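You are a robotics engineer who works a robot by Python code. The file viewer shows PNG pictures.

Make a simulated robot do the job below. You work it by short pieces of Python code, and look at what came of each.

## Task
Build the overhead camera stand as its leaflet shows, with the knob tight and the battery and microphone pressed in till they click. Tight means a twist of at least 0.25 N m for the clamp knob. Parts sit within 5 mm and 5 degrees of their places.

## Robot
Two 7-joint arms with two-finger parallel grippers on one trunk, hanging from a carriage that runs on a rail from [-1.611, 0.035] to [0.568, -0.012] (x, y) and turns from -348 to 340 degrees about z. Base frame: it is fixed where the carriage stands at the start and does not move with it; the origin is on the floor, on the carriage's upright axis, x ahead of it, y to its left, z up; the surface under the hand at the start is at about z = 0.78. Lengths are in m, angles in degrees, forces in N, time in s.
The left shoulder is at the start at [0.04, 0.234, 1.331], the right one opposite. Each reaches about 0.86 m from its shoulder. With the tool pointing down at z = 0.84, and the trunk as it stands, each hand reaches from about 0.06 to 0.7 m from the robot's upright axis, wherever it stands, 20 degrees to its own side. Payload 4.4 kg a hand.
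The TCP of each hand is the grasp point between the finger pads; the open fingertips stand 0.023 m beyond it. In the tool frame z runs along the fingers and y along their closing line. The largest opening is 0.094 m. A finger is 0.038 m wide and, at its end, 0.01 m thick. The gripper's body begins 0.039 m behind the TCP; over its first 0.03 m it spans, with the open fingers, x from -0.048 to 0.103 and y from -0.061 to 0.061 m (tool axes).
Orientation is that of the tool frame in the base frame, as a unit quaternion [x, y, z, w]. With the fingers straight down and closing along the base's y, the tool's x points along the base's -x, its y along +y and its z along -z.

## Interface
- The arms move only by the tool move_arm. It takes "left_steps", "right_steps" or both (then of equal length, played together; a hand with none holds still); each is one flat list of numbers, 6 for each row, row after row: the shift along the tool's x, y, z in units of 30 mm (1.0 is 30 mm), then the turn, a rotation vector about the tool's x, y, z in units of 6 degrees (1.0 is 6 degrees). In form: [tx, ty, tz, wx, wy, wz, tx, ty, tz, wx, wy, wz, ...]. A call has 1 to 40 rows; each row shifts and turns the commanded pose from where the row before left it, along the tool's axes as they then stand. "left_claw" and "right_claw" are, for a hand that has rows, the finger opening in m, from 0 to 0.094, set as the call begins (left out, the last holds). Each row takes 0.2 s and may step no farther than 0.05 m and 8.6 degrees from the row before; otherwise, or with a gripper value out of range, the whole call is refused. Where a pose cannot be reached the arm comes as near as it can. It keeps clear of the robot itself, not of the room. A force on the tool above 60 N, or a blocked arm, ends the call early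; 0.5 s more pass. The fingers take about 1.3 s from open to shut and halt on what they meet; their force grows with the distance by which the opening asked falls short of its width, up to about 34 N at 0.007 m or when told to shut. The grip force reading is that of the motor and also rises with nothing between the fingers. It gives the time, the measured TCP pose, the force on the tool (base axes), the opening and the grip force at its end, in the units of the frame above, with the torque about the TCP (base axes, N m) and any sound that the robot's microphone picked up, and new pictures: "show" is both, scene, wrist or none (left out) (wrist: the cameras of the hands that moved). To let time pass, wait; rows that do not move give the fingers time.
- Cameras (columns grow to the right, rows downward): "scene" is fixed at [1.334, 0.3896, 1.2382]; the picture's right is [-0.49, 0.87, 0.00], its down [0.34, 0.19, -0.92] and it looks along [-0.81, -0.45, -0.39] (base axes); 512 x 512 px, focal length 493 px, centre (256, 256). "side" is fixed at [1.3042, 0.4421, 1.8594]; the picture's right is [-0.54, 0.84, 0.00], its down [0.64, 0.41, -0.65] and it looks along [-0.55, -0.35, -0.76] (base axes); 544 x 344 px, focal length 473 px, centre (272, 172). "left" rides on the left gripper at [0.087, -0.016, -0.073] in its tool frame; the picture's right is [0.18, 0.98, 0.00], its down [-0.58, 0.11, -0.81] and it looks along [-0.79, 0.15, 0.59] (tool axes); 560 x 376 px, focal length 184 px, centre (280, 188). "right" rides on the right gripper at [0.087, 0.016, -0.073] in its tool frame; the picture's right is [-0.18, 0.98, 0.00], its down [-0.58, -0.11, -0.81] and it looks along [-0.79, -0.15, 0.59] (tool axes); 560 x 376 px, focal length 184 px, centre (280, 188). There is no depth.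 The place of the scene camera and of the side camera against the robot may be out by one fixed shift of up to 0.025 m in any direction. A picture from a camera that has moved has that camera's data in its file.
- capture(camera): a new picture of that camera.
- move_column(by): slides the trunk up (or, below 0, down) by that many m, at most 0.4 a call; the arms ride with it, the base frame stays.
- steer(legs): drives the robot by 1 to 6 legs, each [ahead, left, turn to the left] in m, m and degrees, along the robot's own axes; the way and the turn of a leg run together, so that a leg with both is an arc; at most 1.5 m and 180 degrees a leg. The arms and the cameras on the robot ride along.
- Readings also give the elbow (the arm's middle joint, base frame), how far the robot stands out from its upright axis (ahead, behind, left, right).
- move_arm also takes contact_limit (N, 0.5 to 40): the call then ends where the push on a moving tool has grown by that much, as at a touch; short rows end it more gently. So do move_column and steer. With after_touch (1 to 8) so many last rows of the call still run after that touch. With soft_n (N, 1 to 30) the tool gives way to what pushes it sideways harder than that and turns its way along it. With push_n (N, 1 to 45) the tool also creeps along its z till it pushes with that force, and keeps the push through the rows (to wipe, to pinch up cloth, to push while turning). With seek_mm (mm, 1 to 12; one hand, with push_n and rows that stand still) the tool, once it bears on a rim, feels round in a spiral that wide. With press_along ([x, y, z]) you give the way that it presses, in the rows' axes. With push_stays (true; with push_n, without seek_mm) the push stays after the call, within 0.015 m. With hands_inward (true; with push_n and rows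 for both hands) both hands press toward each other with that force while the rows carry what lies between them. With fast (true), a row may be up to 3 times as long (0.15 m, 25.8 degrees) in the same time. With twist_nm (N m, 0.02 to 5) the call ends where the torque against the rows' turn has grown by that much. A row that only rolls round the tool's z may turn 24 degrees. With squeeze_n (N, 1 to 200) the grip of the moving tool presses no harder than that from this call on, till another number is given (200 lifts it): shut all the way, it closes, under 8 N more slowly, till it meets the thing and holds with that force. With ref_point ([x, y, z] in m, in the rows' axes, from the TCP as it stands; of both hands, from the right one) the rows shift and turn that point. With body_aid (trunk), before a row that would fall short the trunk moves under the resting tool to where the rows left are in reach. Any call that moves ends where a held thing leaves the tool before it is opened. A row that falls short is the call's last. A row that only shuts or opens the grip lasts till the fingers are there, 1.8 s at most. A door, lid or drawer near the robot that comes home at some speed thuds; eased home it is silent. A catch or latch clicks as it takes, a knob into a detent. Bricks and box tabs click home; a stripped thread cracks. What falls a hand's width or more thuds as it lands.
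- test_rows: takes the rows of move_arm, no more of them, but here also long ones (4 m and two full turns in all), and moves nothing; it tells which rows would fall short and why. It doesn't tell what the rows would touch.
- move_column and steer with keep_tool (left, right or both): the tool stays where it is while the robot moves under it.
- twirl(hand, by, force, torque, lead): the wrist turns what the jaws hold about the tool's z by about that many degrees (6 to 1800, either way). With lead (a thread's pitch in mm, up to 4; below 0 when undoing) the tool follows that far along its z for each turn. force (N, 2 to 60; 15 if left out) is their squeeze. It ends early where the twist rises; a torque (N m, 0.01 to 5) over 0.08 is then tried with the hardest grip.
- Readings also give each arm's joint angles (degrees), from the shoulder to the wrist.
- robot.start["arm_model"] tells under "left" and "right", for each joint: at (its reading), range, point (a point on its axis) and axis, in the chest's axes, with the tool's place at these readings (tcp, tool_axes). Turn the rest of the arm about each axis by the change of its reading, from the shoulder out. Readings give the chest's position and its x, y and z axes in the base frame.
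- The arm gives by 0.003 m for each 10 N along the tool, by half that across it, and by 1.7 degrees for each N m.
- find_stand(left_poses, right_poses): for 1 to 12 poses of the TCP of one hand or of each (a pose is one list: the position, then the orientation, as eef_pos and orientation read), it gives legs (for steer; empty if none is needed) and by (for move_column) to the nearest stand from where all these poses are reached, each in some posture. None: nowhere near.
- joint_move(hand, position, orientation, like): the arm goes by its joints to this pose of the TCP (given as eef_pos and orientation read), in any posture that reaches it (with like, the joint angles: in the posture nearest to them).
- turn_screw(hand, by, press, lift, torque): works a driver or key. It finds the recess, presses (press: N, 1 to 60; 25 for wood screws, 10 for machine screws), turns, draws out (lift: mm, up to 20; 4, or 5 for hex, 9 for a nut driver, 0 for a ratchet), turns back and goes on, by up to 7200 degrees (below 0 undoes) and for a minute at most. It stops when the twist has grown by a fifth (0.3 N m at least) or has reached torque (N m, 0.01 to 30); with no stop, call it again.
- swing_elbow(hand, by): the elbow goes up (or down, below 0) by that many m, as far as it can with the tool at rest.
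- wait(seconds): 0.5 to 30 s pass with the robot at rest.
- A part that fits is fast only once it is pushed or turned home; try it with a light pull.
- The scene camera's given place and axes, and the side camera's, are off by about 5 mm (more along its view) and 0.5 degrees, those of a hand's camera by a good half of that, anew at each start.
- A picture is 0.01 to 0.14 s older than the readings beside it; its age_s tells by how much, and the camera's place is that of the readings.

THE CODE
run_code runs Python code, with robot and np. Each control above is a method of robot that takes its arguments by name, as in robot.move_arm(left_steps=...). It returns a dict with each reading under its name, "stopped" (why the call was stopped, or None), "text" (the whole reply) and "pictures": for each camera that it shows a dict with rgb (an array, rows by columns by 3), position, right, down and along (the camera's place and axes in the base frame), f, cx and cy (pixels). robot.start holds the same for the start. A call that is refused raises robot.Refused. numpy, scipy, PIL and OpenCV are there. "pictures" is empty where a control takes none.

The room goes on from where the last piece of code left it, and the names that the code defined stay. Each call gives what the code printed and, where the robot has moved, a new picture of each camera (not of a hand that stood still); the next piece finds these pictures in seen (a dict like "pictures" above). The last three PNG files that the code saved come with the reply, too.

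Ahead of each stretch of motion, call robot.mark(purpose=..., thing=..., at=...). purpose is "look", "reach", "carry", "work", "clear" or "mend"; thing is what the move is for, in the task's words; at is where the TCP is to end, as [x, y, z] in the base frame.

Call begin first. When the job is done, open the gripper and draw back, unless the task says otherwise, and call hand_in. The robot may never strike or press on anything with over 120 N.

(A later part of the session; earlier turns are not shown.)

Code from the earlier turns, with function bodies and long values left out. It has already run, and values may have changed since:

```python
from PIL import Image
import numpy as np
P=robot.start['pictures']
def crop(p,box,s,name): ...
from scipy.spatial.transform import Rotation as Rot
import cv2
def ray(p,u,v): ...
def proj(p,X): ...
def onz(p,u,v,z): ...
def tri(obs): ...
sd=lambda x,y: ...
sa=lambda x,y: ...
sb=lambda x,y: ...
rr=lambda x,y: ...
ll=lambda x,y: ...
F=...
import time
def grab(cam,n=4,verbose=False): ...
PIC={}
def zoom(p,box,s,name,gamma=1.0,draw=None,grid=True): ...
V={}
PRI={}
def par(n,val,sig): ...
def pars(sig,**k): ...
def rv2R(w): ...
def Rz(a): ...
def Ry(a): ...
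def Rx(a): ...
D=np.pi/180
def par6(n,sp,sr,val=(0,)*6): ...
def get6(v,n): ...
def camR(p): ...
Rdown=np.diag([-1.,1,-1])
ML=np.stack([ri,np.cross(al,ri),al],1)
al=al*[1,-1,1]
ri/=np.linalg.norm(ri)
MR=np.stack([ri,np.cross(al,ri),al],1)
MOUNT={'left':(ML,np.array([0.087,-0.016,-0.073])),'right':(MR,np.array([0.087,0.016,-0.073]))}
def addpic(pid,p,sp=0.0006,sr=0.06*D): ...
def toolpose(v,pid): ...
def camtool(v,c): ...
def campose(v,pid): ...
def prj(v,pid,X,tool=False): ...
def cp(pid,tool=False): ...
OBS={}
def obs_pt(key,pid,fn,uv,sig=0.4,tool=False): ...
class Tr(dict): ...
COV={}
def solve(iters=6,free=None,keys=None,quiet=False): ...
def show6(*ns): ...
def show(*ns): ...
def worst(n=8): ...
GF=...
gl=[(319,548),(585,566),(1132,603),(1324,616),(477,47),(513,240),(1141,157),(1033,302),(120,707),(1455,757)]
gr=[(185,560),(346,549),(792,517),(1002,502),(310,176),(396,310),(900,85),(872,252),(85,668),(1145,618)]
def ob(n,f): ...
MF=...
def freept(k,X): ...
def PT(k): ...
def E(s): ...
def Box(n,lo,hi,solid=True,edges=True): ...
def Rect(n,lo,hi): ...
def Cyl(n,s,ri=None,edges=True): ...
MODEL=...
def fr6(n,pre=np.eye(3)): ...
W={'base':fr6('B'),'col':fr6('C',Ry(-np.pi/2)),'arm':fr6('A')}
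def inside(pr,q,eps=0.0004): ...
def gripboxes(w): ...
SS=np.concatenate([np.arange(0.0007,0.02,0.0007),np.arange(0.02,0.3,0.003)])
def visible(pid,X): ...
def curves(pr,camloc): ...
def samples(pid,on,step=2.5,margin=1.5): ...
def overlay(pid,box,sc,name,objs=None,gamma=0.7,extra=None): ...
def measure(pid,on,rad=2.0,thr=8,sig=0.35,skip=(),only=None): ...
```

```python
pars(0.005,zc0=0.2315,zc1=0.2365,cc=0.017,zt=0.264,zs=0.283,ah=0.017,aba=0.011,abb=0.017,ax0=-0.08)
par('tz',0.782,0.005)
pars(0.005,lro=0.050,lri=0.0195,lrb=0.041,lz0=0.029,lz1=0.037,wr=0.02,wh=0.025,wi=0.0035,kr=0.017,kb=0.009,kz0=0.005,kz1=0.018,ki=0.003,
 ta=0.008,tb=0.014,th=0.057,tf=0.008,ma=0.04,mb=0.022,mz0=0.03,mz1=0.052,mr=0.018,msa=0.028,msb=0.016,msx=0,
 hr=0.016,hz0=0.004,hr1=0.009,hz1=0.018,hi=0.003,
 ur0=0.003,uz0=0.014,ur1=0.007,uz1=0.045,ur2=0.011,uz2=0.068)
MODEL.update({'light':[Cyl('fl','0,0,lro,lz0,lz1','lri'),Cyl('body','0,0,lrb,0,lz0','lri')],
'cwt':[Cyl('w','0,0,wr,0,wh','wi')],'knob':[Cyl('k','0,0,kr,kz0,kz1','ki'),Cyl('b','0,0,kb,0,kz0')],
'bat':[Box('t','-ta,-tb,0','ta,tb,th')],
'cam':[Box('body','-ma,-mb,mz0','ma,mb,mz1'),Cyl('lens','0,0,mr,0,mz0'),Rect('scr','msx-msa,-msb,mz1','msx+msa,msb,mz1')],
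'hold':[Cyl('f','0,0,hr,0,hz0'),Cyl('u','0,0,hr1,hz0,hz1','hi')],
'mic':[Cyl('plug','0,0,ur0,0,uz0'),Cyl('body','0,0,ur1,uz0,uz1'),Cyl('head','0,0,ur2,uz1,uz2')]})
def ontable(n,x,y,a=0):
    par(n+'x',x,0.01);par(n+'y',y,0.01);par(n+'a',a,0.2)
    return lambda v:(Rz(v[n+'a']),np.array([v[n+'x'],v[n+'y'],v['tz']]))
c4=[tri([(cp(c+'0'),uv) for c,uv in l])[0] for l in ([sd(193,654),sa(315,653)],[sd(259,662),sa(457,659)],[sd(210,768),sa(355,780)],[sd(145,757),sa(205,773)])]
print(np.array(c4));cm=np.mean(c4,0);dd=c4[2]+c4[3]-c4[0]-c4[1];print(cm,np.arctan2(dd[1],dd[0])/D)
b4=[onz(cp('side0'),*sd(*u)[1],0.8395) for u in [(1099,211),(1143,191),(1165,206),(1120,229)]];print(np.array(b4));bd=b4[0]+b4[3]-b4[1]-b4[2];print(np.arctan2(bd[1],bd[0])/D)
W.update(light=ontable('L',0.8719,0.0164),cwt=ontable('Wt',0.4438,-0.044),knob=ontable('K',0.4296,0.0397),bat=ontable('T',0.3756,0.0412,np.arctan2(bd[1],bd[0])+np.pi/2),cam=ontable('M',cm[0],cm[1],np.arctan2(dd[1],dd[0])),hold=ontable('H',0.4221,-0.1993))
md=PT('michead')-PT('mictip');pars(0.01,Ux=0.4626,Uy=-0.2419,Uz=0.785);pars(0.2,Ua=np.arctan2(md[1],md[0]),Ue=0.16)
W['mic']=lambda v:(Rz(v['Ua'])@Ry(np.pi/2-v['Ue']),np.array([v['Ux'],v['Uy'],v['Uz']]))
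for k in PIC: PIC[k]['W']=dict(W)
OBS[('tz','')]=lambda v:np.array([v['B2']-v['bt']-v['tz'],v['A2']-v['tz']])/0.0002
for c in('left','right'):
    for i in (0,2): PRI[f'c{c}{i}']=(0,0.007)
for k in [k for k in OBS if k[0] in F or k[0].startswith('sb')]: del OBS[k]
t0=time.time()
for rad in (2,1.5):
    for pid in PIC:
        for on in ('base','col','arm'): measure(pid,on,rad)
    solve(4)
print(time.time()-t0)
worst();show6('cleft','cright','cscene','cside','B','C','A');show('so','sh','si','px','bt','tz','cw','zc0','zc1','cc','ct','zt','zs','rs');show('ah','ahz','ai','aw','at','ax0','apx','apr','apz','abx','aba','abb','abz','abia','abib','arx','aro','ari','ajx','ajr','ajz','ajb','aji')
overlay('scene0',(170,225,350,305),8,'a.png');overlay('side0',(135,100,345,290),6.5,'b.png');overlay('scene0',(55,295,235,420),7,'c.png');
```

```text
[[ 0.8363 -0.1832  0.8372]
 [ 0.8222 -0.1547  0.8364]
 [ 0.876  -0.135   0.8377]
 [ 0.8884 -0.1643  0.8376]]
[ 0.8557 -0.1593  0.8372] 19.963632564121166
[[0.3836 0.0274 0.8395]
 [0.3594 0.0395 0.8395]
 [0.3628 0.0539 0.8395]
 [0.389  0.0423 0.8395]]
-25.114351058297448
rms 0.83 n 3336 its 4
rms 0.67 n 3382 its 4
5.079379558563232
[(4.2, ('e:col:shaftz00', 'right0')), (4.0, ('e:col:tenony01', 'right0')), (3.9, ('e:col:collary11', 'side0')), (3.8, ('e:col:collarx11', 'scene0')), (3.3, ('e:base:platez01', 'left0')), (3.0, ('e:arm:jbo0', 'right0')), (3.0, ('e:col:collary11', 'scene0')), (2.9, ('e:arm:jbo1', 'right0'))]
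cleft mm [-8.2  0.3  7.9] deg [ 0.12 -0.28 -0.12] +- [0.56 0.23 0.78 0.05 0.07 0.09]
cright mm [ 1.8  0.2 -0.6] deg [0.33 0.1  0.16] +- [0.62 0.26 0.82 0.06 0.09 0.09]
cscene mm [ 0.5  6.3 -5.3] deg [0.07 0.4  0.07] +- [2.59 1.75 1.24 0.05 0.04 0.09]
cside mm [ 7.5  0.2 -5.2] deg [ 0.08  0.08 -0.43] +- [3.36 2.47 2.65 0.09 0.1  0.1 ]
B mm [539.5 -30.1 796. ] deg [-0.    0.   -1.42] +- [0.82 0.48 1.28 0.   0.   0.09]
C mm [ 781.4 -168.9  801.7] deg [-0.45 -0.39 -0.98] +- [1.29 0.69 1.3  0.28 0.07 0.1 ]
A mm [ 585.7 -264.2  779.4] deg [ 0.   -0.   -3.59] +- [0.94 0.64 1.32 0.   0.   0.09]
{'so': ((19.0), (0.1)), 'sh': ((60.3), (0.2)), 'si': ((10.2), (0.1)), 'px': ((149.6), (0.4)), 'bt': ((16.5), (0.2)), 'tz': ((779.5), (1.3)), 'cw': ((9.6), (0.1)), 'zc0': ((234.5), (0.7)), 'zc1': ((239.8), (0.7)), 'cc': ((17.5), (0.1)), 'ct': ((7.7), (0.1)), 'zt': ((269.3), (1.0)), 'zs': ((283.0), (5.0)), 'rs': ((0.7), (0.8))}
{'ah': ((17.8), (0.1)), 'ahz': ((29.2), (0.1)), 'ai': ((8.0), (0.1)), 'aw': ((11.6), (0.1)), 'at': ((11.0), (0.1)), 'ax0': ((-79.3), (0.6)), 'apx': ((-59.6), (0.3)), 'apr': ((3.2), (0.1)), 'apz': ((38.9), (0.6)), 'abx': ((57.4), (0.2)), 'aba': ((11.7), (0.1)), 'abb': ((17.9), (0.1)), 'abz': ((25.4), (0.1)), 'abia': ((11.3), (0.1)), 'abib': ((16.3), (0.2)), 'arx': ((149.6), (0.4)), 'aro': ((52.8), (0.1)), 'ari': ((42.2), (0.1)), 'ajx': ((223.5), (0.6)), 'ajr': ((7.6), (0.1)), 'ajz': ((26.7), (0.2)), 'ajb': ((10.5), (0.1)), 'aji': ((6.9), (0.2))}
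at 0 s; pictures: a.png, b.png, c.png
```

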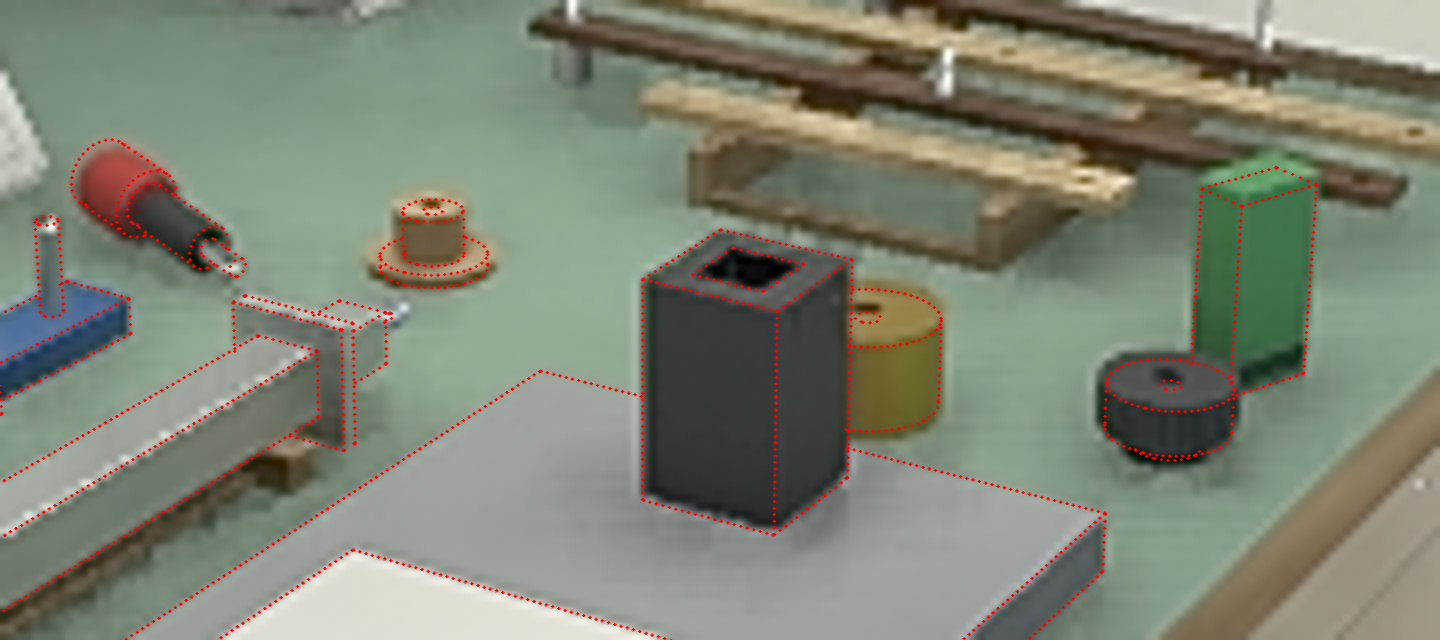

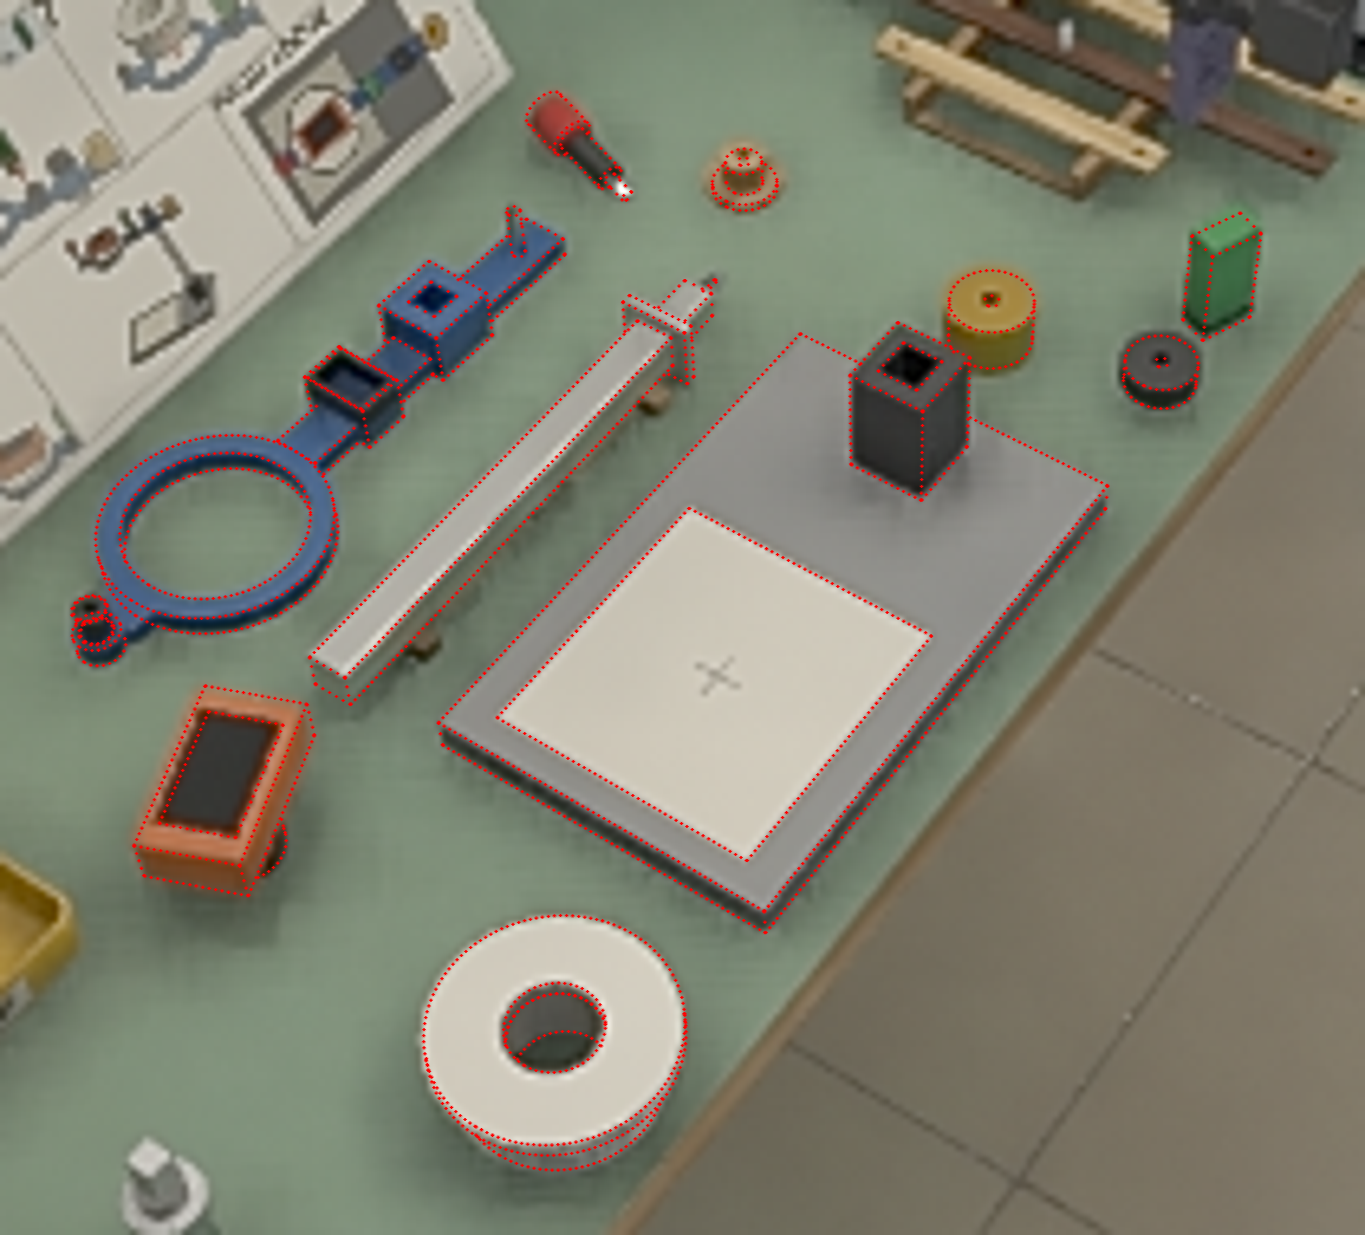

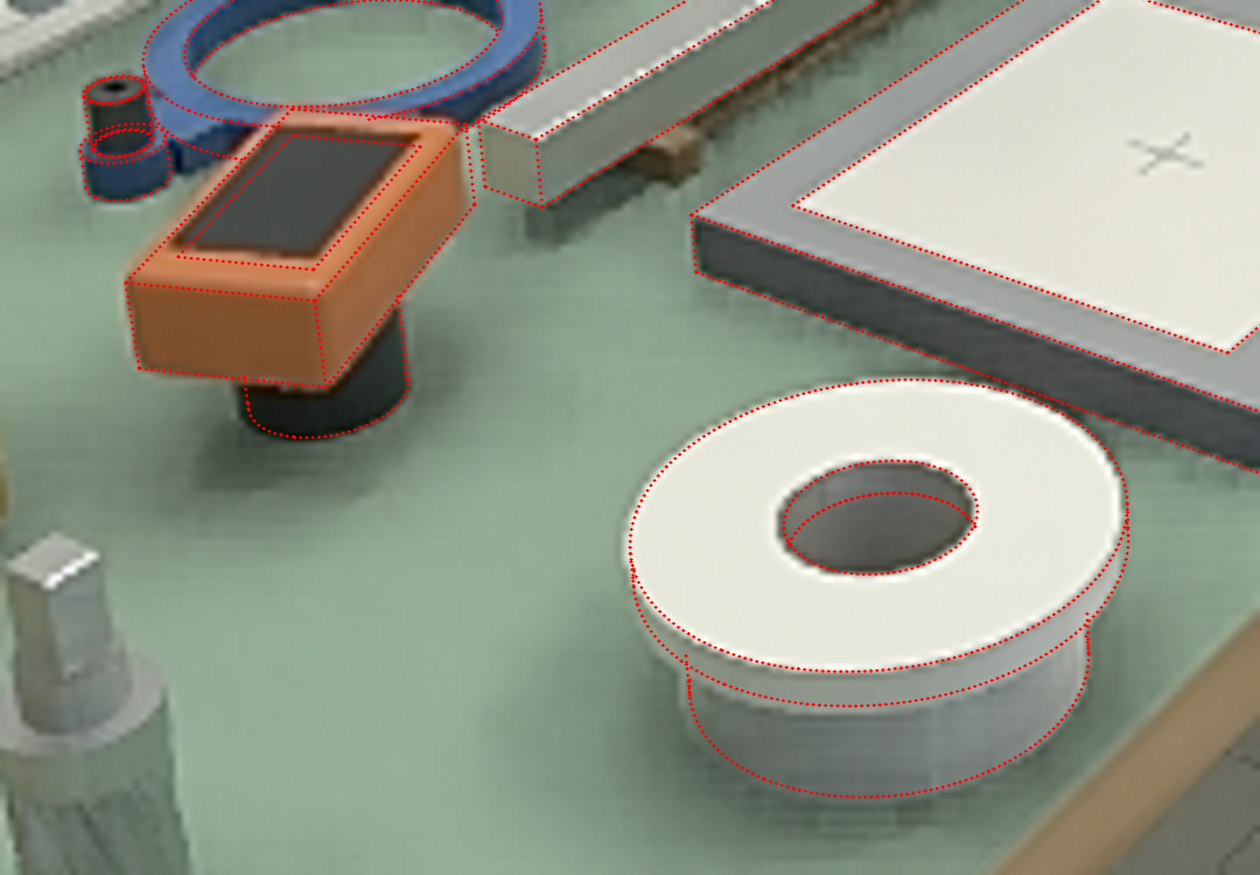

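```python
pars(0.0005,rs=0.003,aji=0.003,abia=0.009,abib=0.015,wi=0.0035,ki=0.003,hi=0.003,ur0=0.003)
pars(0.004,kr=0.018,kz1=0.020,wh=0.027,th=0.06,hr=0.018,hr1=0.01,hz1=0.02,lz0=0.027,mz1=0.054)
SK={'light':('fli0','bodyi1','bodyo1'),'arm':('jacki','jbo1','jacko0'),'col':('stud',),'cam':('body',)}
for rad in (2,1.5):
    for pid in PIC:
        for on in W:
            if on=='mic': continue
            measure(pid,on,rad if on not in('base','col','arm') else 1.3,skip=SK.get(on,()))
    solve(4)
show('lro','lri','lrb','lz0','lz1','Lx','Ly');show('wr','wh','wi','Wtx','Wty');show('kr','kb','kz0','kz1','ki','Kx','Ky');show('ta','tb','th','Tx','Ty');show('mz1','mr','msa','msb','msx','Mx','My');show('Hx','Hy','hz1','tz');print(V['Ta']/D,V['Ma']/D)
show6('cleft','cright','B','C','A')
AM=robot.start['arm_model']
def fk(h,q,full=False):
    m=AM[h];R=np.eye(3);t=np.zeros(3);pts=[];axs=[]
    for i in range(7):
        a=np.array(m['axis'][i]);p=np.array(m['point'][i]);pts.append(R@p+t);axs.append(R@a)
        Ri=rv2R(a*(q[i]-m['at'][i])*D);t=R@(p-Ri@p)+t;R=R@Ri
    x=R@np.array(m['tcp'])+t;Rt=R@np.array(m['tool_axes']).T
    return (x,Rt,np.array(pts),np.array(axs)) if full else (x,Rt)
def ik(h,x,Rt,q0,chest=(0,0,1.3318),head=0,it=120,center=0.08):
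    rg=np.array(AM[h]['range']);q=np.array(q0,float);Hd=Rz(head*D);x=Hd.T@(np.array(x)-chest);Rt=Hd.T@Rt;mid=rg.mean(1);hw=(rg[:,1]-rg[:,0])/2
    for k in range(it):
        p,R,pts,axs=fk(h,q,True);e=np.concatenate([x-p,0.3*cv2.Rodrigues(Rt@R.T)[0].ravel()])
        J=np.vstack([np.cross(axs,p-pts).T,0.3*axs.T]);Jp=J.T@np.linalg.inv(J@J.T+1e-4*np.eye(6))
        dq=Jp@e
        if k<it-10: dq+=(np.eye(7)-Jp@J)@(-center*4*((q-mid)/hw)**5)
        dq*=min(1,0.3/(np.abs(dq).max()+1e-9));q=np.clip(q+dq/D,rg[:,0],rg[:,1])
    return q,np.linalg.norm(e),np.min(np.minimum(q-rg[:,0],rg[:,1]-q)),(Hd@pts[3]+chest)
def best_ik(h,x,Rt,chest=(0,0,1.3318),head=0,n=6):
    rg=np.array(AM[h]['range']);rs=np.random.RandomState(0);out=[]
    for i in range(n):
        r=ik(h,x,Rt,AM[h]['at'] if i==0 else rs.uniform(rg[:,0],rg[:,1])*0.6+0.4*rg.mean(1),chest,head,80)
        out.append(r)
    out.sort(key=lambda r:(r[1]>0.002,-r[2] if r[1]<=0.002 else r[1]));return out[0]
for h in('left','right'):
    print(h,fk(h,[0,0,0,0,0,0,0],True))
```

```text
rms 0.6 n 3994 its 4
rms 0.58 n 4023 its 4
{'lro': ((49.8), (0.6)), 'lri': ((19.7), (0.3)), 'lrb': ((42.2), (0.5)), 'lz0': ((27.2), (0.3)), 'lz1': ((37.3), (0.2)), 'Lx': ((871.8), (1.4)), 'Ly': ((16.1), (0.8))}
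{'wr': ((21.6), (0.2)), 'wh': ((29.3), (0.4)), 'wi': ((3.5), (0.4)), 'Wtx': ((447.7), (0.9)), 'Wty': ((-43.0), (0.6))}
{'kr': ((18.6), (0.2)), 'kb': ((12.8), (0.8)), 'kz0': ((4.1), (0.6)), 'kz1': ((20.0), (0.5)), 'ki': ((3.3), (0.4)), 'Kx': ((429.8), (1.1)), 'Ky': ((39.2), (0.6))}
{'ta': ((8.4), (0.2)), 'tb': ((14.3), (0.3)), 'th': ((60.1), (0.4)), 'Tx': ((375.2), (1.0)), 'Ty': ((40.6), (0.6))}
{'mz1': ((55.4), (0.3)), 'mr': ((19.1), (0.2)), 'msa': ((28.5), (0.2)), 'msb': ((17.5), (0.1)), 'msx': ((0.2), (0.4)), 'Mx': ((856.1), (1.3)), 'My': ((-159.1), (0.8))}
{'Hx': ((421.6), (1.0)), 'Hy': ((-200.7), (0.7)), 'hz1': ((19.2), (0.4)), 'tz': ((779.9), (1.3))}
66.45027303852352 20.92502611338183
cleft mm [-8.2  0.3  7.9] deg [ 0.13 -0.29 -0.11] +- [0.56 0.23 0.78 0.05 0.07 0.09]
cright mm [ 1.8  0.2 -0.7] deg [0.3  0.12 0.15] +- [0.61 0.26 0.81 0.06 0.08 0.09]
B mm [539.3 -29.9 796.5] deg [ 0.    0.   -1.41] +- [0.79 0.48 1.26 0.   0.   0.09]
C mm [ 779.5 -170.   800.9] deg [-1.08 -0.06 -1.31] +- [1.23 0.67 1.28 0.26 0.07 0.1 ]
A mm [ 585.5 -263.9  779.8] deg [-0.   -0.   -3.58] +- [0.91 0.63 1.29 0.   0.   0.09]
left (array([ 0.0398,  0.2343, -0.8621]), array([[-1.    ,  0.0001, -0.0002],
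       [ 0.0001,  1.    ,  0.0001],
       [ 0.0002,  0.0001, -1.    ]]), array([[ 0.04  ,  0.1614,  0.    ],
       [ 0.04  ,  0.2343,  0.    ],
       [ 0.04  ,  0.2344, -0.1124],
       [ 0.0713,  0.2343, -0.3745],
       [ 0.0399,  0.2343, -0.4787],
       [ 0.0399,  0.2343, -0.7001],
       [ 0.0398,  0.2343, -0.7551]]), array([[ 0.    , -1.    ,  0.    ],
       [ 1.    ,  0.    ,  0.    ],
       [ 0.0001,  0.    ,  1.    ],
       [-0.0001, -1.0001, -0.    ],
       [ 0.0002, -0.    ,  1.    ],
       [-0.0001, -1.    , -0.0001],
       [ 0.0002, -0.0001,  1.    ]]))
right (array([ 0.0398, -0.2343, -0.862 ]), array([[-1.    ,  0.    ,  0.    ],
       [ 0.    ,  1.    ,  0.0001],
       [-0.    ,  0.0001, -1.    ]]), array([[ 0.04  , -0.1614,  0.    ],
       [ 0.04  , -0.2344,  0.    ],
       [ 0.04  , -0.2344, -0.1123],
       [ 0.0713, -0.2343, -0.3744],
       [ 0.0399, -0.2344, -0.4786],
       [ 0.0399, -0.2343, -0.7   ],
       [ 0.0399, -0.2343, -0.755 ]]), array([[ 0.    , -1.    ,  0.    ],
       [-1.    ,  0.    ,  0.0001],
       [-0.0001,  0.0001, -1.    ],
       [-0.    , -0.9999, -0.0001],
       [-0.0001,  0.0001, -1.0001],
       [-0.    , -1.    , -0.0001],
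       [ 0.    ,  0.0001, -1.    ]]))
at 0 s; pictures: none, as the robot has not moved
```

```python
S0,D0=cp('scene0'),cp('side0')
BR=tri([(S0,(175.8,245.3)),(D0,(213.8,111.3))]);BL=tri([(S0,(30,316.7)),(D0,(122,195))]);print(BR,BL)
u=BL[0]-BR[0];u/=np.linalg.norm(u);o,d=ray(S0,122.5,136.2);TRc=o+d*((BR[0]-o)@u)/(d@u);print('TR',TRc)
print('table edge',[onz(D0,*sd(*q)[1],0.78) for q in [(1255,252),(562,1135)]])
print('cutter',tri([(S0,(55+55/7,295+558/7)),(D0,sd(137,1068)[1])]))
print('panto near bar',tri([(S0,sb(565,152)[1]),(D0,sd(812,38)[1])]),tri([(S0,sb(985,232)[1]),(D0,sd(1070,146)[1])]),tri([(S0,sb(1225,232)[1]),(D0,sd(1230,150)[1])]))
print('panto leaflet corner',onz(S0,*sb(315,85)[1],0.78))
o,d=ray(S0,310,78);print('trunk corner',o+d*(0.09-o[0])/d[0])
LEAF=(BR[0],BL[0],TRc)
def q2R(q): return Rot.from_quat(q).as_matrix()
ST=dict(robot.start)
CMD={h:(np.mean([np.array(ST[h+'_eef_pos']),PIC[h+'0']['pt'],np.array(AM[h]['tcp'])+ST['chest position']],0),Rdown.copy()) for h in('left','right')}
print(CMD)
def rvec(R): return Rot.from_matrix(R).as_rotvec()
def path(start,wps,v=0.04,w=7.5,blend=0.05,n=None,acc=3):
    # rounded polyline through poses, eased at both ends
    Ps=[start]+list(wps);seg=[max(np.linalg.norm(b[0]-np.array(a[0]))/v,np.linalg.norm(rvec(a[1].T@b[1]))/D/w,1e-3) for a,b in zip(Ps,Ps[1:])]
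    T=np.concatenate([[0],np.cumsum(seg)])
    def lerp(a,b,f): return (np.array(a[0])*(1-f)+np.array(b[0])*f,a[1]@rv2R(rvec(a[1].T@b[1])*f))
    def lin(s):
        i=min(np.searchsorted(T,s,'right')-1,len(seg)-1);return lerp(Ps[i],Ps[i+1],(s-T[i])/seg[i])
    def at(s):
        for i in range(1,len(Ps)-1):
            b=min(blend/v,seg[i-1]*(0.5 if i>1 else 0.7),seg[i]*(0.5 if i<len(Ps)-2 else 0.7))
            if abs(s-T[i])<b:
                f=(s-T[i]+b)/(2*b);return lerp(lerp(lin(T[i]-b),Ps[i],f),lerp(Ps[i],lin(T[i]+b),f),f)
        return lin(s)
    if n is None: n=int(np.ceil(T[-1]+min(acc,max(1,T[-1]))))
    k=np.arange(n)+0.5;vel=np.minimum(1,np.minimum(k,n-k)/acc);s=np.cumsum(vel)/vel.sum()*T[-1]
    return [at(a) for a in s]
def rows(start,poses):
    out=[];p,R=start
    for q,S in poses:
        out+=list(R.T@(q-p)/0.03)+list(rvec(R.T@S)/D/6);p,R=q,S
    return [float(a) for a in out]
LOG=[]
def report(r,hs):
    ST.update({k:v for k,v in r.items() if k!='pictures'});LOG.append({k:v for k,v in r.items() if k!='pictures'})
    known=('t','stopped','text','pictures','trunk travel left (down, up)','robot x, y, heading','stands out','chest position','chest axes')
    print('t',r.get('t'),'stopped',r['stopped'],'chest',r.get('chest position'),{k:v for k,v in r.items() if k not in known and not any(k==h+s for h in('left_','right_') for s in('eef_pos','orientation','force','ft_torque','grip_width','gripper_force','joint angles','elbow'))})
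    for h in hs:
        p=np.array(r[h+'_eef_pos']);R=q2R(r[h+'_orientation'])
        print(h,p,'err mm',np.round((p-CMD[h][0])*1e3,1),'deg',np.round(rvec(R@CMD[h][1].T)/D,2),'F',r[h+'_force'],'T',r[h+'_ft_torque'],'w',r[h+'_grip_width'],'gf',r[h+'_gripper_force'],'q',r[h+'_joint angles'],'el',r[h+'_elbow'])
def resync(h): CMD[h]=(np.array(ST[h+'_eef_pos']),q2R(ST[h+'_orientation']))
def play(left=None,right=None,test=False,**kw):
    ps={h:list(p) for h,p in(('left',left),('right',right)) if p is not None};n=max(len(p) for p in ps.values())
    for h in ps: ps[h]+=[ps[h][-1]]*(n-len(ps[h]))
    a={h+'_steps':rows(CMD[h],p) for h,p in ps.items()}
    if test: r=robot.test_rows(**a);print(n,'rows:',r['text']);return r
    r=robot.move_arm(**a,**kw)
    for h in ps: CMD[h]=ps[h][-1]
    report(r,ps);return r
def tool(z,x):
    z=np.array(z,float);z/=np.linalg.norm(z);x=np.array(x,float);x-=z*(x@z);x/=np.linalg.norm(x);return np.stack([x,np.cross(z,x),z],1)
Z=np.array([0,0,1.])
Rc,tc=W['col'](V);print(Rc,tc)
print('cradle',[onz(cp('right0'),*rr(*q)[1],0.791) for q in [(470,178),(413,598)]])
gp=tc+Rc[:,2]*0.14;gp[2]=0.809;Rg=tool(-Z,Rc[:,2])
p1=path(CMD['right'],[(gp+Z*0.07,Rg)])
play(right=p1,test=True)
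Rb,tb_=W['base'](V);Rins=tool(Rb[:,1],Z)
for nm,x,R in [('grasp',gp,Rg),('above',tb_+Z*0.22,Rins),('in',tb_+Z*0.14,Rins)]:
    print(nm,ik('right',x,R,AM['right']['at']))
p2=path((gp,Rg),[(gp+Z*0.06,Rg),(gp+[-0.03,0.03,0.17],Rg@rv2R(rvec(Rg.T@Rins)*0.35)),(tb_+Z*0.225,Rins)])
play(right=[p1[-1],(gp,Rg)]+p2,test=True)
```

```text
(array([ 0.4221, -0.3432,  0.7852]), [array([0.2, 0. ]), array([-0.1, -0. ])]) (array([ 0.8403, -0.3561,  0.7819]), [array([-0.4,  0.1]), array([ 0.2, -0.1])])
TR [ 0.4196 -0.4908  1.0427]
table edge [array([0.3128, 0.0857, 0.78  ]), array([0.9148, 0.0704, 0.78  ])]
cutter (array([ 1.0115, -0.0515,  0.8707]), [array([-0.4,  0.1]), array([ 0.2, -0. ])])
panto near bar (array([ 0.319 , -0.1856,  0.8043]), [array([0.1, 0. ]), array([-0.1, -0. ])]) (array([ 0.3184, -0.0229,  0.8053]), [array([-0.4, -0.1]), array([0.3, 0.1])]) (array([0.2755, 0.0485, 0.8045]), [array([0.2, 0. ]), array([-0.2, -0. ])])
panto leaflet corner [ 0.2442 -0.3445  0.78  ]
trunk corner [ 0.09   -0.1418  1.1739]
{'left': (array([0.5011, 0.1337, 1.0686]), array([[-1.,  0.,  0.],
       [ 0.,  1.,  0.],
       [ 0.,  0., -1.]])), 'right': (array([ 0.5309, -0.302 ,  1.124 ]), array([[-1.,  0.,  0.],
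       [ 0.,  1.,  0.],
       [ 0.,  0., -1.]]))}
[[-0.0011  0.0229 -0.9997]
 [ 0.0188  0.9996  0.0229]
 [ 0.9998 -0.0188 -0.0015]] [ 0.7795 -0.17    0.8009]
cradle [array([ 0.565 , -0.1785,  0.791 ]), array([ 0.7318, -0.1844,  0.791 ])]
11 rows: every row is in reach
grasp (array([ 56.5331,  -1.2883, -60.1812,  10.4808,  54.1236, -62.2916,  13.0447]), np.float64(0.0002405534553168901), np.float64(8.4807893440918), array([ 0.3603, -0.199 ,  1.1385]))
above (array([ 25.5132,  11.2429, -24.0249,  76.6463, 107.2822, -68.5122,  96.7033]), np.float64(4.183094219710247e-16), np.float64(34.24292349710418), array([ 0.225 , -0.2949,  1.0104]))
in (array([ 25.273 ,   7.1042, -21.9497,  61.0605, 107.5375, -73.2507,  82.5434]), np.float64(1.1983411512519015e-16), np.float64(30.10423514714013), array([ 0.2255, -0.269 ,  1.0069]))
23 rows: every row is in reach
at 0 s; pictures: scene, side
```

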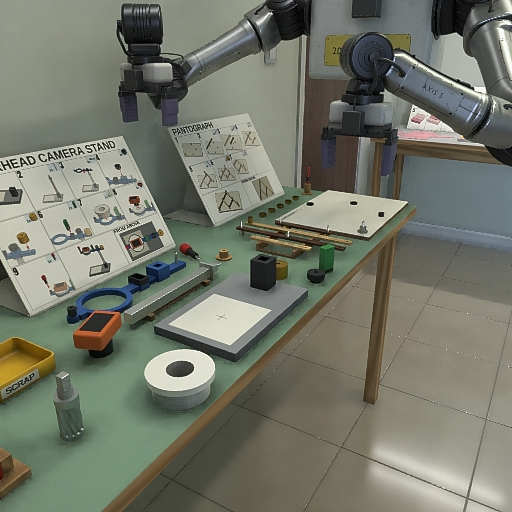

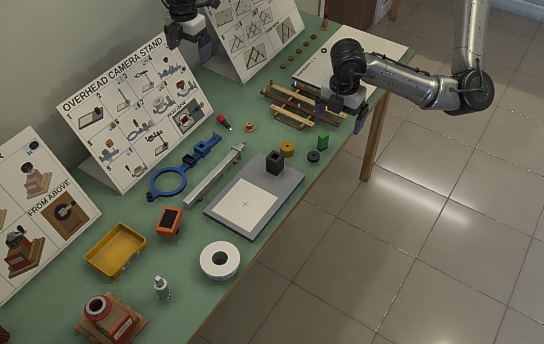

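```python
gp=tc+Rc[:,2]*0.165;gp[2]=0.809
robot.mark(purpose='reach',thing='column',at=gp.tolist())
r=play(right=path(CMD['right'],[(gp+[-0.005,-0.01,0.13],Rg),(gp+Z*0.07,Rg)]),right_claw=0.05)
print(r['text'])
NP=[0]
def snap(*cams):
    NP[0]+=1;ids=[]
    for c in cams:
        p=grab(c,3);p['W']=dict(W);p['open']=ST.get(c+'_grip_width',0.094);pid=f'{c}{NP[0]}';addpic(pid,p);ids.append(pid)
        if c in MOUNT:
            p['cmd']=CMD[c];p['read']=(np.array(ST[c+'_eef_pos']),q2R(ST[c+'_orientation']))
            print(pid,'cam-derived tcp - cmd',np.round((p['pt']-CMD[c][0])*1e3,1),np.round(rvec(p['Rt']@CMD[c][1].T)/D,2))
    return ids
snap('right')
overlay('right1',(0,0,560,240),2.8,'a.png');
```

```text
t 2.7 stopped None chest [-0.0002, -0.0009, 1.3313] {"right joints allow a turn about the tool's z of": [180.0, -210.0]}
right [ 0.6162 -0.1655  0.8791] err mm [1.7 0.7 0.1] deg [ 0.12  0.23 -0.18] F [0.8, 0.5, 0.4] T [0.04, -0.02, 0.02] w 0.0497 gf 0.0 q [50.6, 16.6, -60.0, 55.9, 50.3, -81.4, 33.6] el [0.3332, -0.3194, 1.1104]
t: 2.7
left_eef_pos: [0.501, 0.1348, 1.0681]
left_orientation: [0.0, 1.0, 0.0, 0.0]
left_force: [-1.2, -1.2, 0.4]
left_ft_torque: [0.0, -0.01, -0.03]
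left_grip_width: 0.094
left_gripper_force: 0.1
left_joint angles: [47.2, 24.8, -47.4, 103.9, 54.2, -115.2, 56.0]
left_elbow: [0.3114, 0.373, 1.1082]
right_eef_pos: [0.6162, -0.1655, 0.8791]
right_orientation: [0.013, 1.0, 0.001, -0.002]
right_force: [0.8, 0.5, 0.4]
right_ft_torque: [0.04, -0.02, 0.02]
right_grip_width: 0.0497
right_gripper_force: 0.0
right_joint angles: [50.6, 16.6, -60.0, 55.9, 50.3, -81.4, 33.6]
right_elbow: [0.3332, -0.3194, 1.1104]
right joints allow a turn about the tool's z of: [180.0, -210.0]
trunk travel left (down, up): [-0.468, 0.302]
robot x, y, heading: [-0.0003, -0.0036, 0.1]
stands out: [0.669, 0.094, 0.449, 0.4]
chest position: [-0.0002, -0.0009, 1.3313]
chest axes: [[1.0, 0.0, 0.0], [0.0, 1.0, 0.0], [0.0, 0.0, 1.0]]
right1 cam-derived tcp - cmd [3.3 1.6 1.5] [ 0.01  0.12 -0.09]
at 3 s; pictures: scene, right, side, a.png
```

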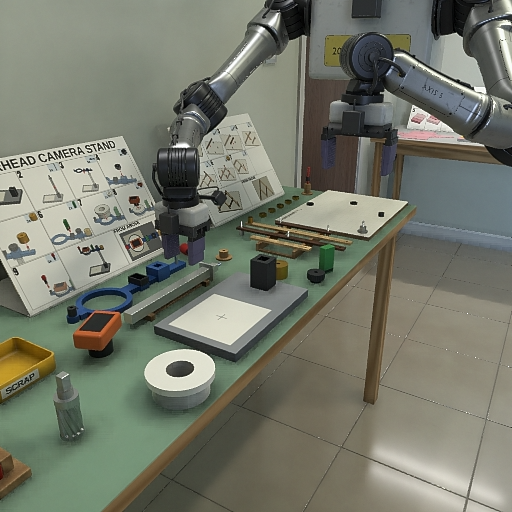

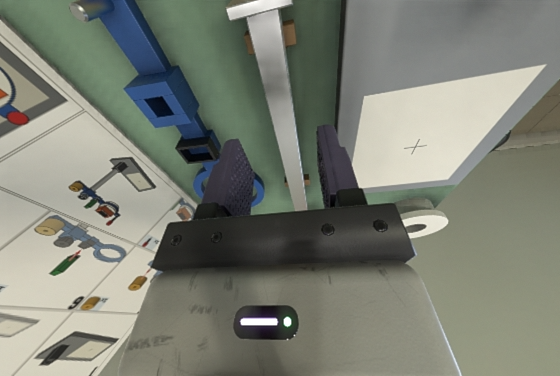

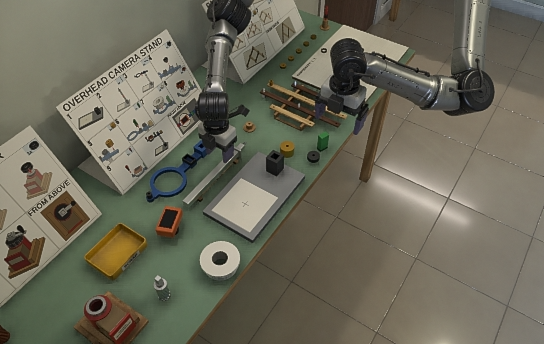

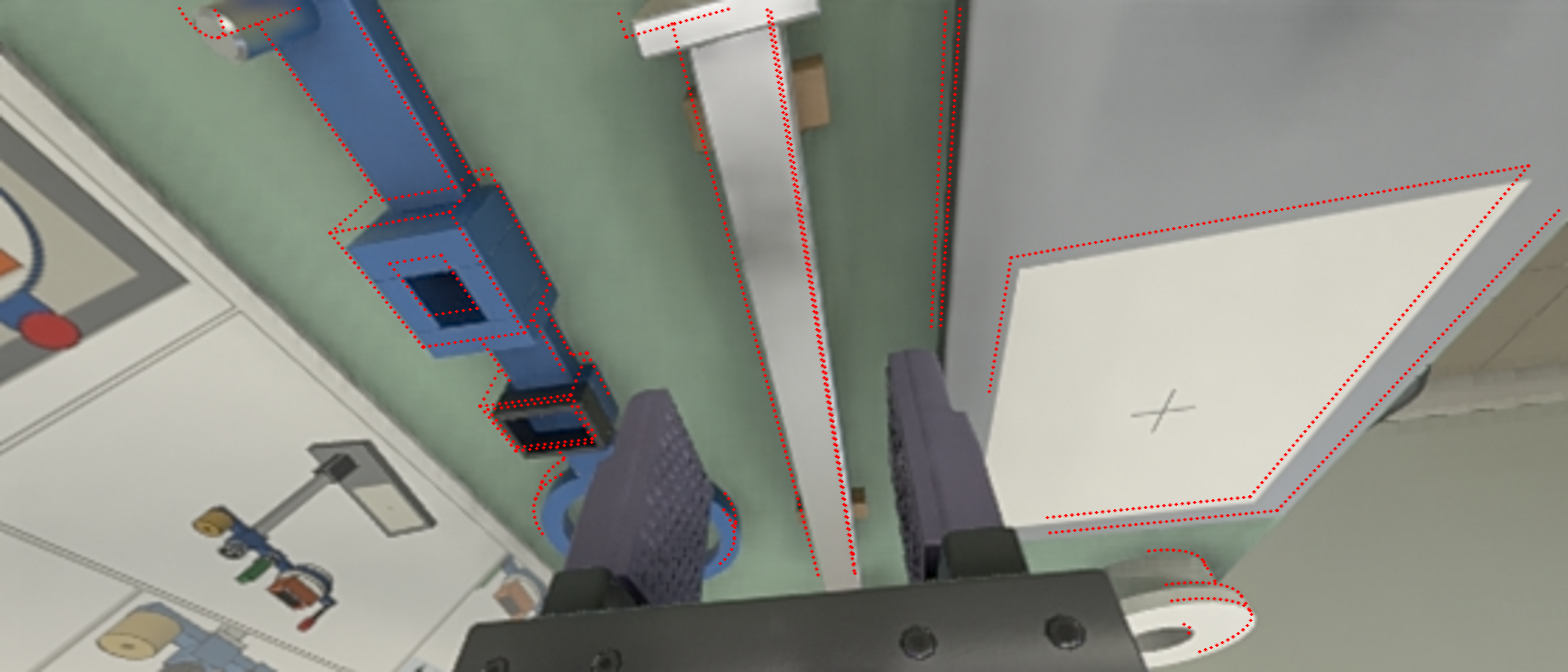

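```python
def fkw(h,st=None):
    st=st or ST;x,R=fk(h,st[h+'_joint angles']);A=np.array(st['chest axes']).T;return A@x+st['chest position'],A@R
def fuse(pid,read):
    p=PIC[pid];dp=(read[0]-p['pt'])/2;dw=rvec(read[1]@p['Rt'].T)/2
    par6('n'+pid+'_',0.0008,0.1*D,list(dp)+list(dw))
for h in('left','right'): fuse(h+'0',(np.array(robot.start[h+'_eef_pos']),q2R(robot.start[h+'_orientation'])))
fuse('right1',PIC['right1']['read'])
print('fk',fkw('right')[0]-CMD['right'][0])
def lock(pid,objs,rads=(6,4,2.5),free=None,**kw):
    for rad in rads:
        for on in objs: measure(pid,on,rad,skip=SK.get(on,()),**kw)
        solve(4,free=free or (lambda n:n.startswith('n'+pid+'_')),keys=[k for k in OBS if k[1]==pid],quiet=True)
lock('right1',['base','col','arm'])
solve(4)
for i in range(2):
    for pid in PIC:
        for on in ['base','col','arm']: measure(pid,on,1.5,skip=SK.get(on,()))
    solve(4)
worst();show6('cleft','cright','nleft0_','nright0_','nright1_','B','C','A');show('so','sh','si','px','bt','tz','cw','zc0','zc1','cc','ct','zt');show('ah','ahz','ai','aw','at','ax0','apx','apr','apz','abx','aba','abb','abz','abia','abib','arx','aro','ari','ajx','ajr','ajz')
print(toolpose(V,'right1')[1]-CMD['right'][0])
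overlay('right1',(0,0,560,240),2.8,'a.png');
zoom(PIC['right1'],(0,60,200,376),4,'b.png',0.8);
```

```text
fk [ 0.0006 -0.0004  0.0007]
rms 0.61 n 5081 its 4
rms 0.61 n 5087 its 4
rms 0.6 n 5089 its 4
[(4.6, ('e:arm:bayinx10', 'right1')), (4.2, ('e:col:tenonx00', 'right0')), (3.4, ('e:col:collarx11', 'scene0')), (3.4, ('e:arm:bary11', 'left0')), (3.2, ('e:arm:bayiny00', 'right0')), (3.1, ('e:arm:jbo0', 'right0')), (2.8, ('e:arm:bayx11', 'scene0')), (2.8, ('e:arm:bayinx10', 'scene0'))]
cleft mm [-8.1  0.1  7.9] deg [ 0.13 -0.34 -0.2 ] +- [0.56 0.25 0.78 0.06 0.1  0.1 ]
cright mm [ 2.1  0.1 -0.7] deg [0.28 0.03 0.09] +- [0.61 0.26 0.81 0.06 0.08 0.1 ]
nleft0_ mm [0.2 0.6 0.8] deg [ 0.03  0.03 -0.01] +- [0.62 0.67 0.52 0.06 0.09 0.09]
nright0_ mm [ 1.1  0.7 -0.8] deg [-0.03 -0.01  0.02] +- [0.57 0.62 0.56 0.06 0.07 0.07]
nright1_ mm [-2.4 -1.4 -1.7] deg [ 0.02  0.03 -0.11] +- [0.51 0.5  0.57 0.06 0.07 0.07]
B mm [540.  -29.2 796.8] deg [ 0.    0.   -1.31] +- [0.78 0.5  1.16 0.   0.   0.09]
C mm [ 780.6 -168.7  801.3] deg [-1.81 -0.1  -1.18] +- [1.12 0.65 1.17 0.2  0.06 0.1 ]
A mm [ 586.5 -263.   780.2] deg [-0.    0.   -3.48] +- [0.85 0.62 1.19 0.   0.   0.09]
{'so': ((19.0), (0.1)), 'sh': ((60.1), (0.2)), 'si': ((10.1), (0.1)), 'px': ((149.4), (0.4)), 'bt': ((16.5), (0.2)), 'tz': ((780.3), (1.2)), 'cw': ((9.7), (0.0)), 'zc0': ((233.2), (0.6)), 'zc1': ((238.1), (0.6)), 'cc': ((17.5), (0.1)), 'ct': ((7.6), (0.1)), 'zt': ((267.7), (0.9))}
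{'ah': ((17.8), (0.0)), 'ahz': ((29.0), (0.1)), 'ai': ((8.1), (0.1)), 'aw': ((11.7), (0.0)), 'at': ((10.8), (0.1)), 'ax0': ((-79.0), (0.6)), 'apx': ((-59.4), (0.1)), 'apr': ((3.7), (0.0)), 'apz': ((37.8), (0.2)), 'abx': ((57.7), (0.1)), 'aba': ((12.0), (0.1)), 'abb': ((18.1), (0.1)), 'abz': ((24.9), (0.1)), 'abia': ((9.9), (0.1)), 'abib': ((17.6), (0.1)), 'arx': ((149.6), (0.4)), 'aro': ((52.7), (0.1)), 'ari': ((42.0), (0.1)), 'ajx': ((223.0), (0.5)), 'ajr': ((7.6), (0.1)), 'ajz': ((26.5), (0.2))}
[ 0.0009  0.0003 -0.0002]
at 3 s; pictures: a.png, b.png
```

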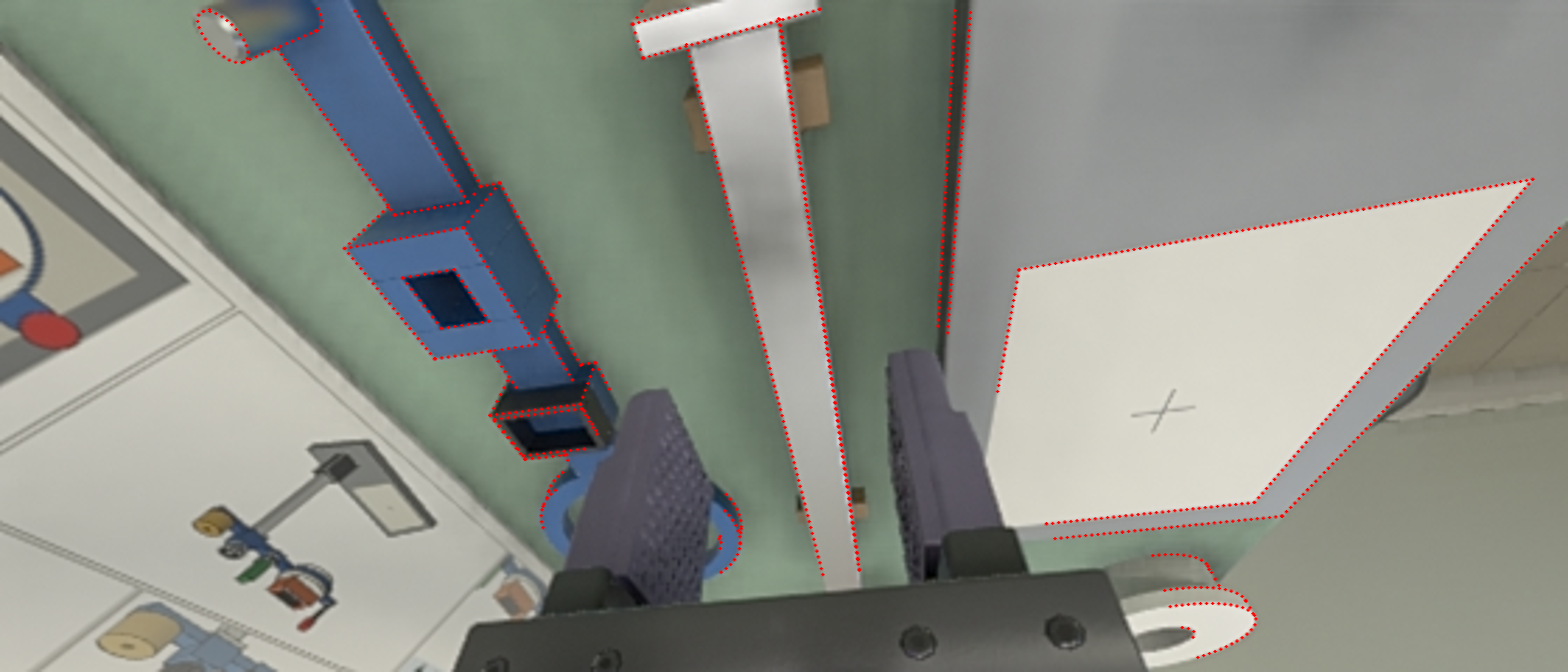

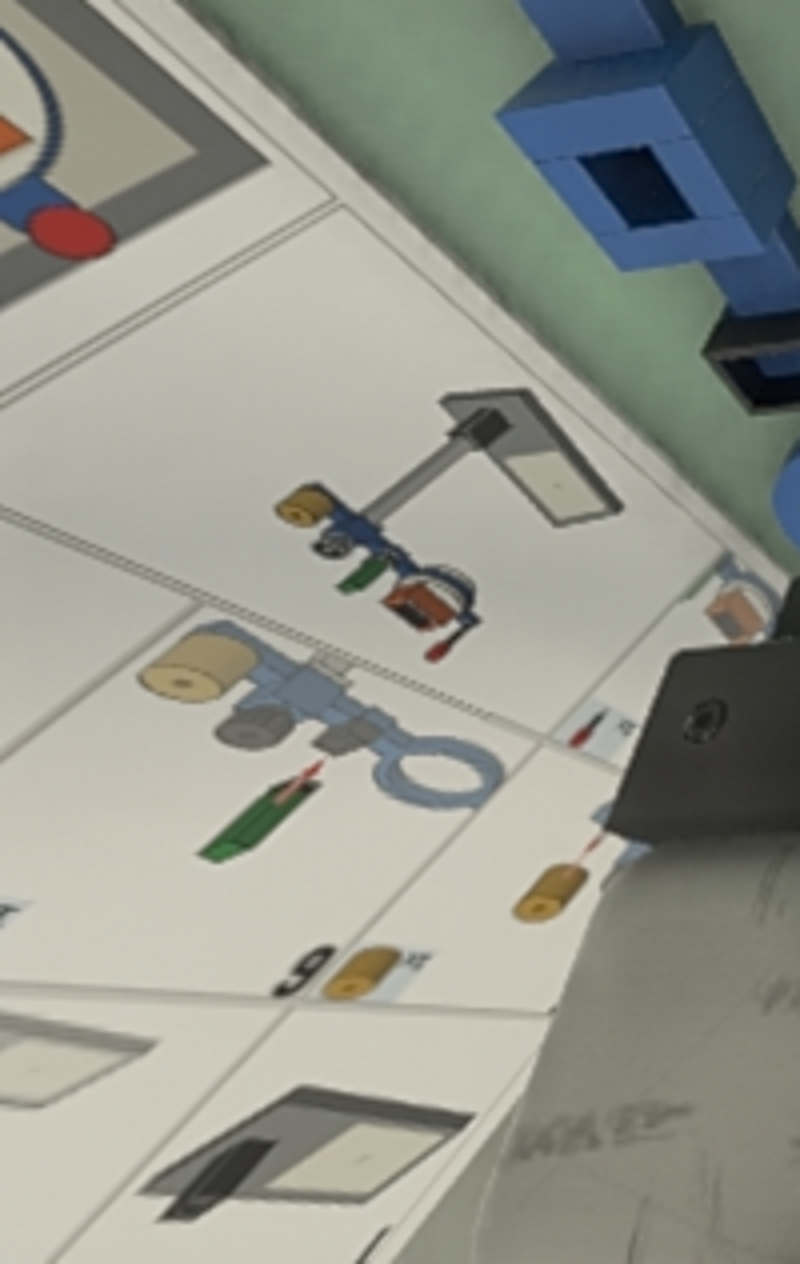

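```python
PRI['C3']=(0,0.001);PRI['C4']=(0,0.001);solve(3)
Rc,tc=W['col'](V);gp=tc+Rc[:,2]*0.165;gp[2]=0.808;Rg=tool(-Z,Rc[:,2]);gp-=[0.0009,0.0003,0];print(gp)
robot.mark(purpose='reach',thing='column',at=gp.tolist())
r=play(right=path(CMD['right'],[(gp,Rg)],v=0.03))
r=play(right=[CMD['right']],right_claw=0.0)
snap('right')
overlay('right2',(0,0,560,240),2.8,'a.png');
```

```text
rms 0.61 n 5089 its 3
[ 0.6145 -0.1654  0.808 ]
t 4.1 stopped None chest [-0.0002, -0.0009, 1.3313] {"right joints allow a turn about the tool's z of": [160.0, -200.0]}
right [ 0.6146 -0.1647  0.8085] err mm [0.1 0.7 0.5] deg [ 0.12  0.23 -0.29] F [0.1, 0.0, 0.5] T [-0.02, 0.01, 0.02] w 0.0497 gf 0.1 q [49.1, 9.6, -60.0, 38.2, 48.9, -70.7, 26.3] el [0.3343, -0.2692, 1.0989]
t 5.1 stopped None chest [-0.0002, -0.0009, 1.3313] {'left_mean force': [-0.12, 0.01, -0.03], 'right_mean force': [0.13, -0.03, 0.05], "right joints allow a turn about the tool's z of": [160.0, -200.0]}
right [ 0.6146 -0.1648  0.8086] err mm [0.1 0.6 0.6] deg [0.   0.11 0.06] F [0.3, -0.4, 0.3] T [0.0, 0.02, -0.02] w 0.0197 gf 34.1 q [49.1, 9.6, -60.1, 38.3, 48.9, -70.7, 26.0] el [0.3343, -0.2692, 1.0989]
right2 cam-derived tcp - cmd [0.4 0.5 1.3] [-0.03  0.14  0.08]
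at 5 s; pictures: scene, right, side, a.png
```

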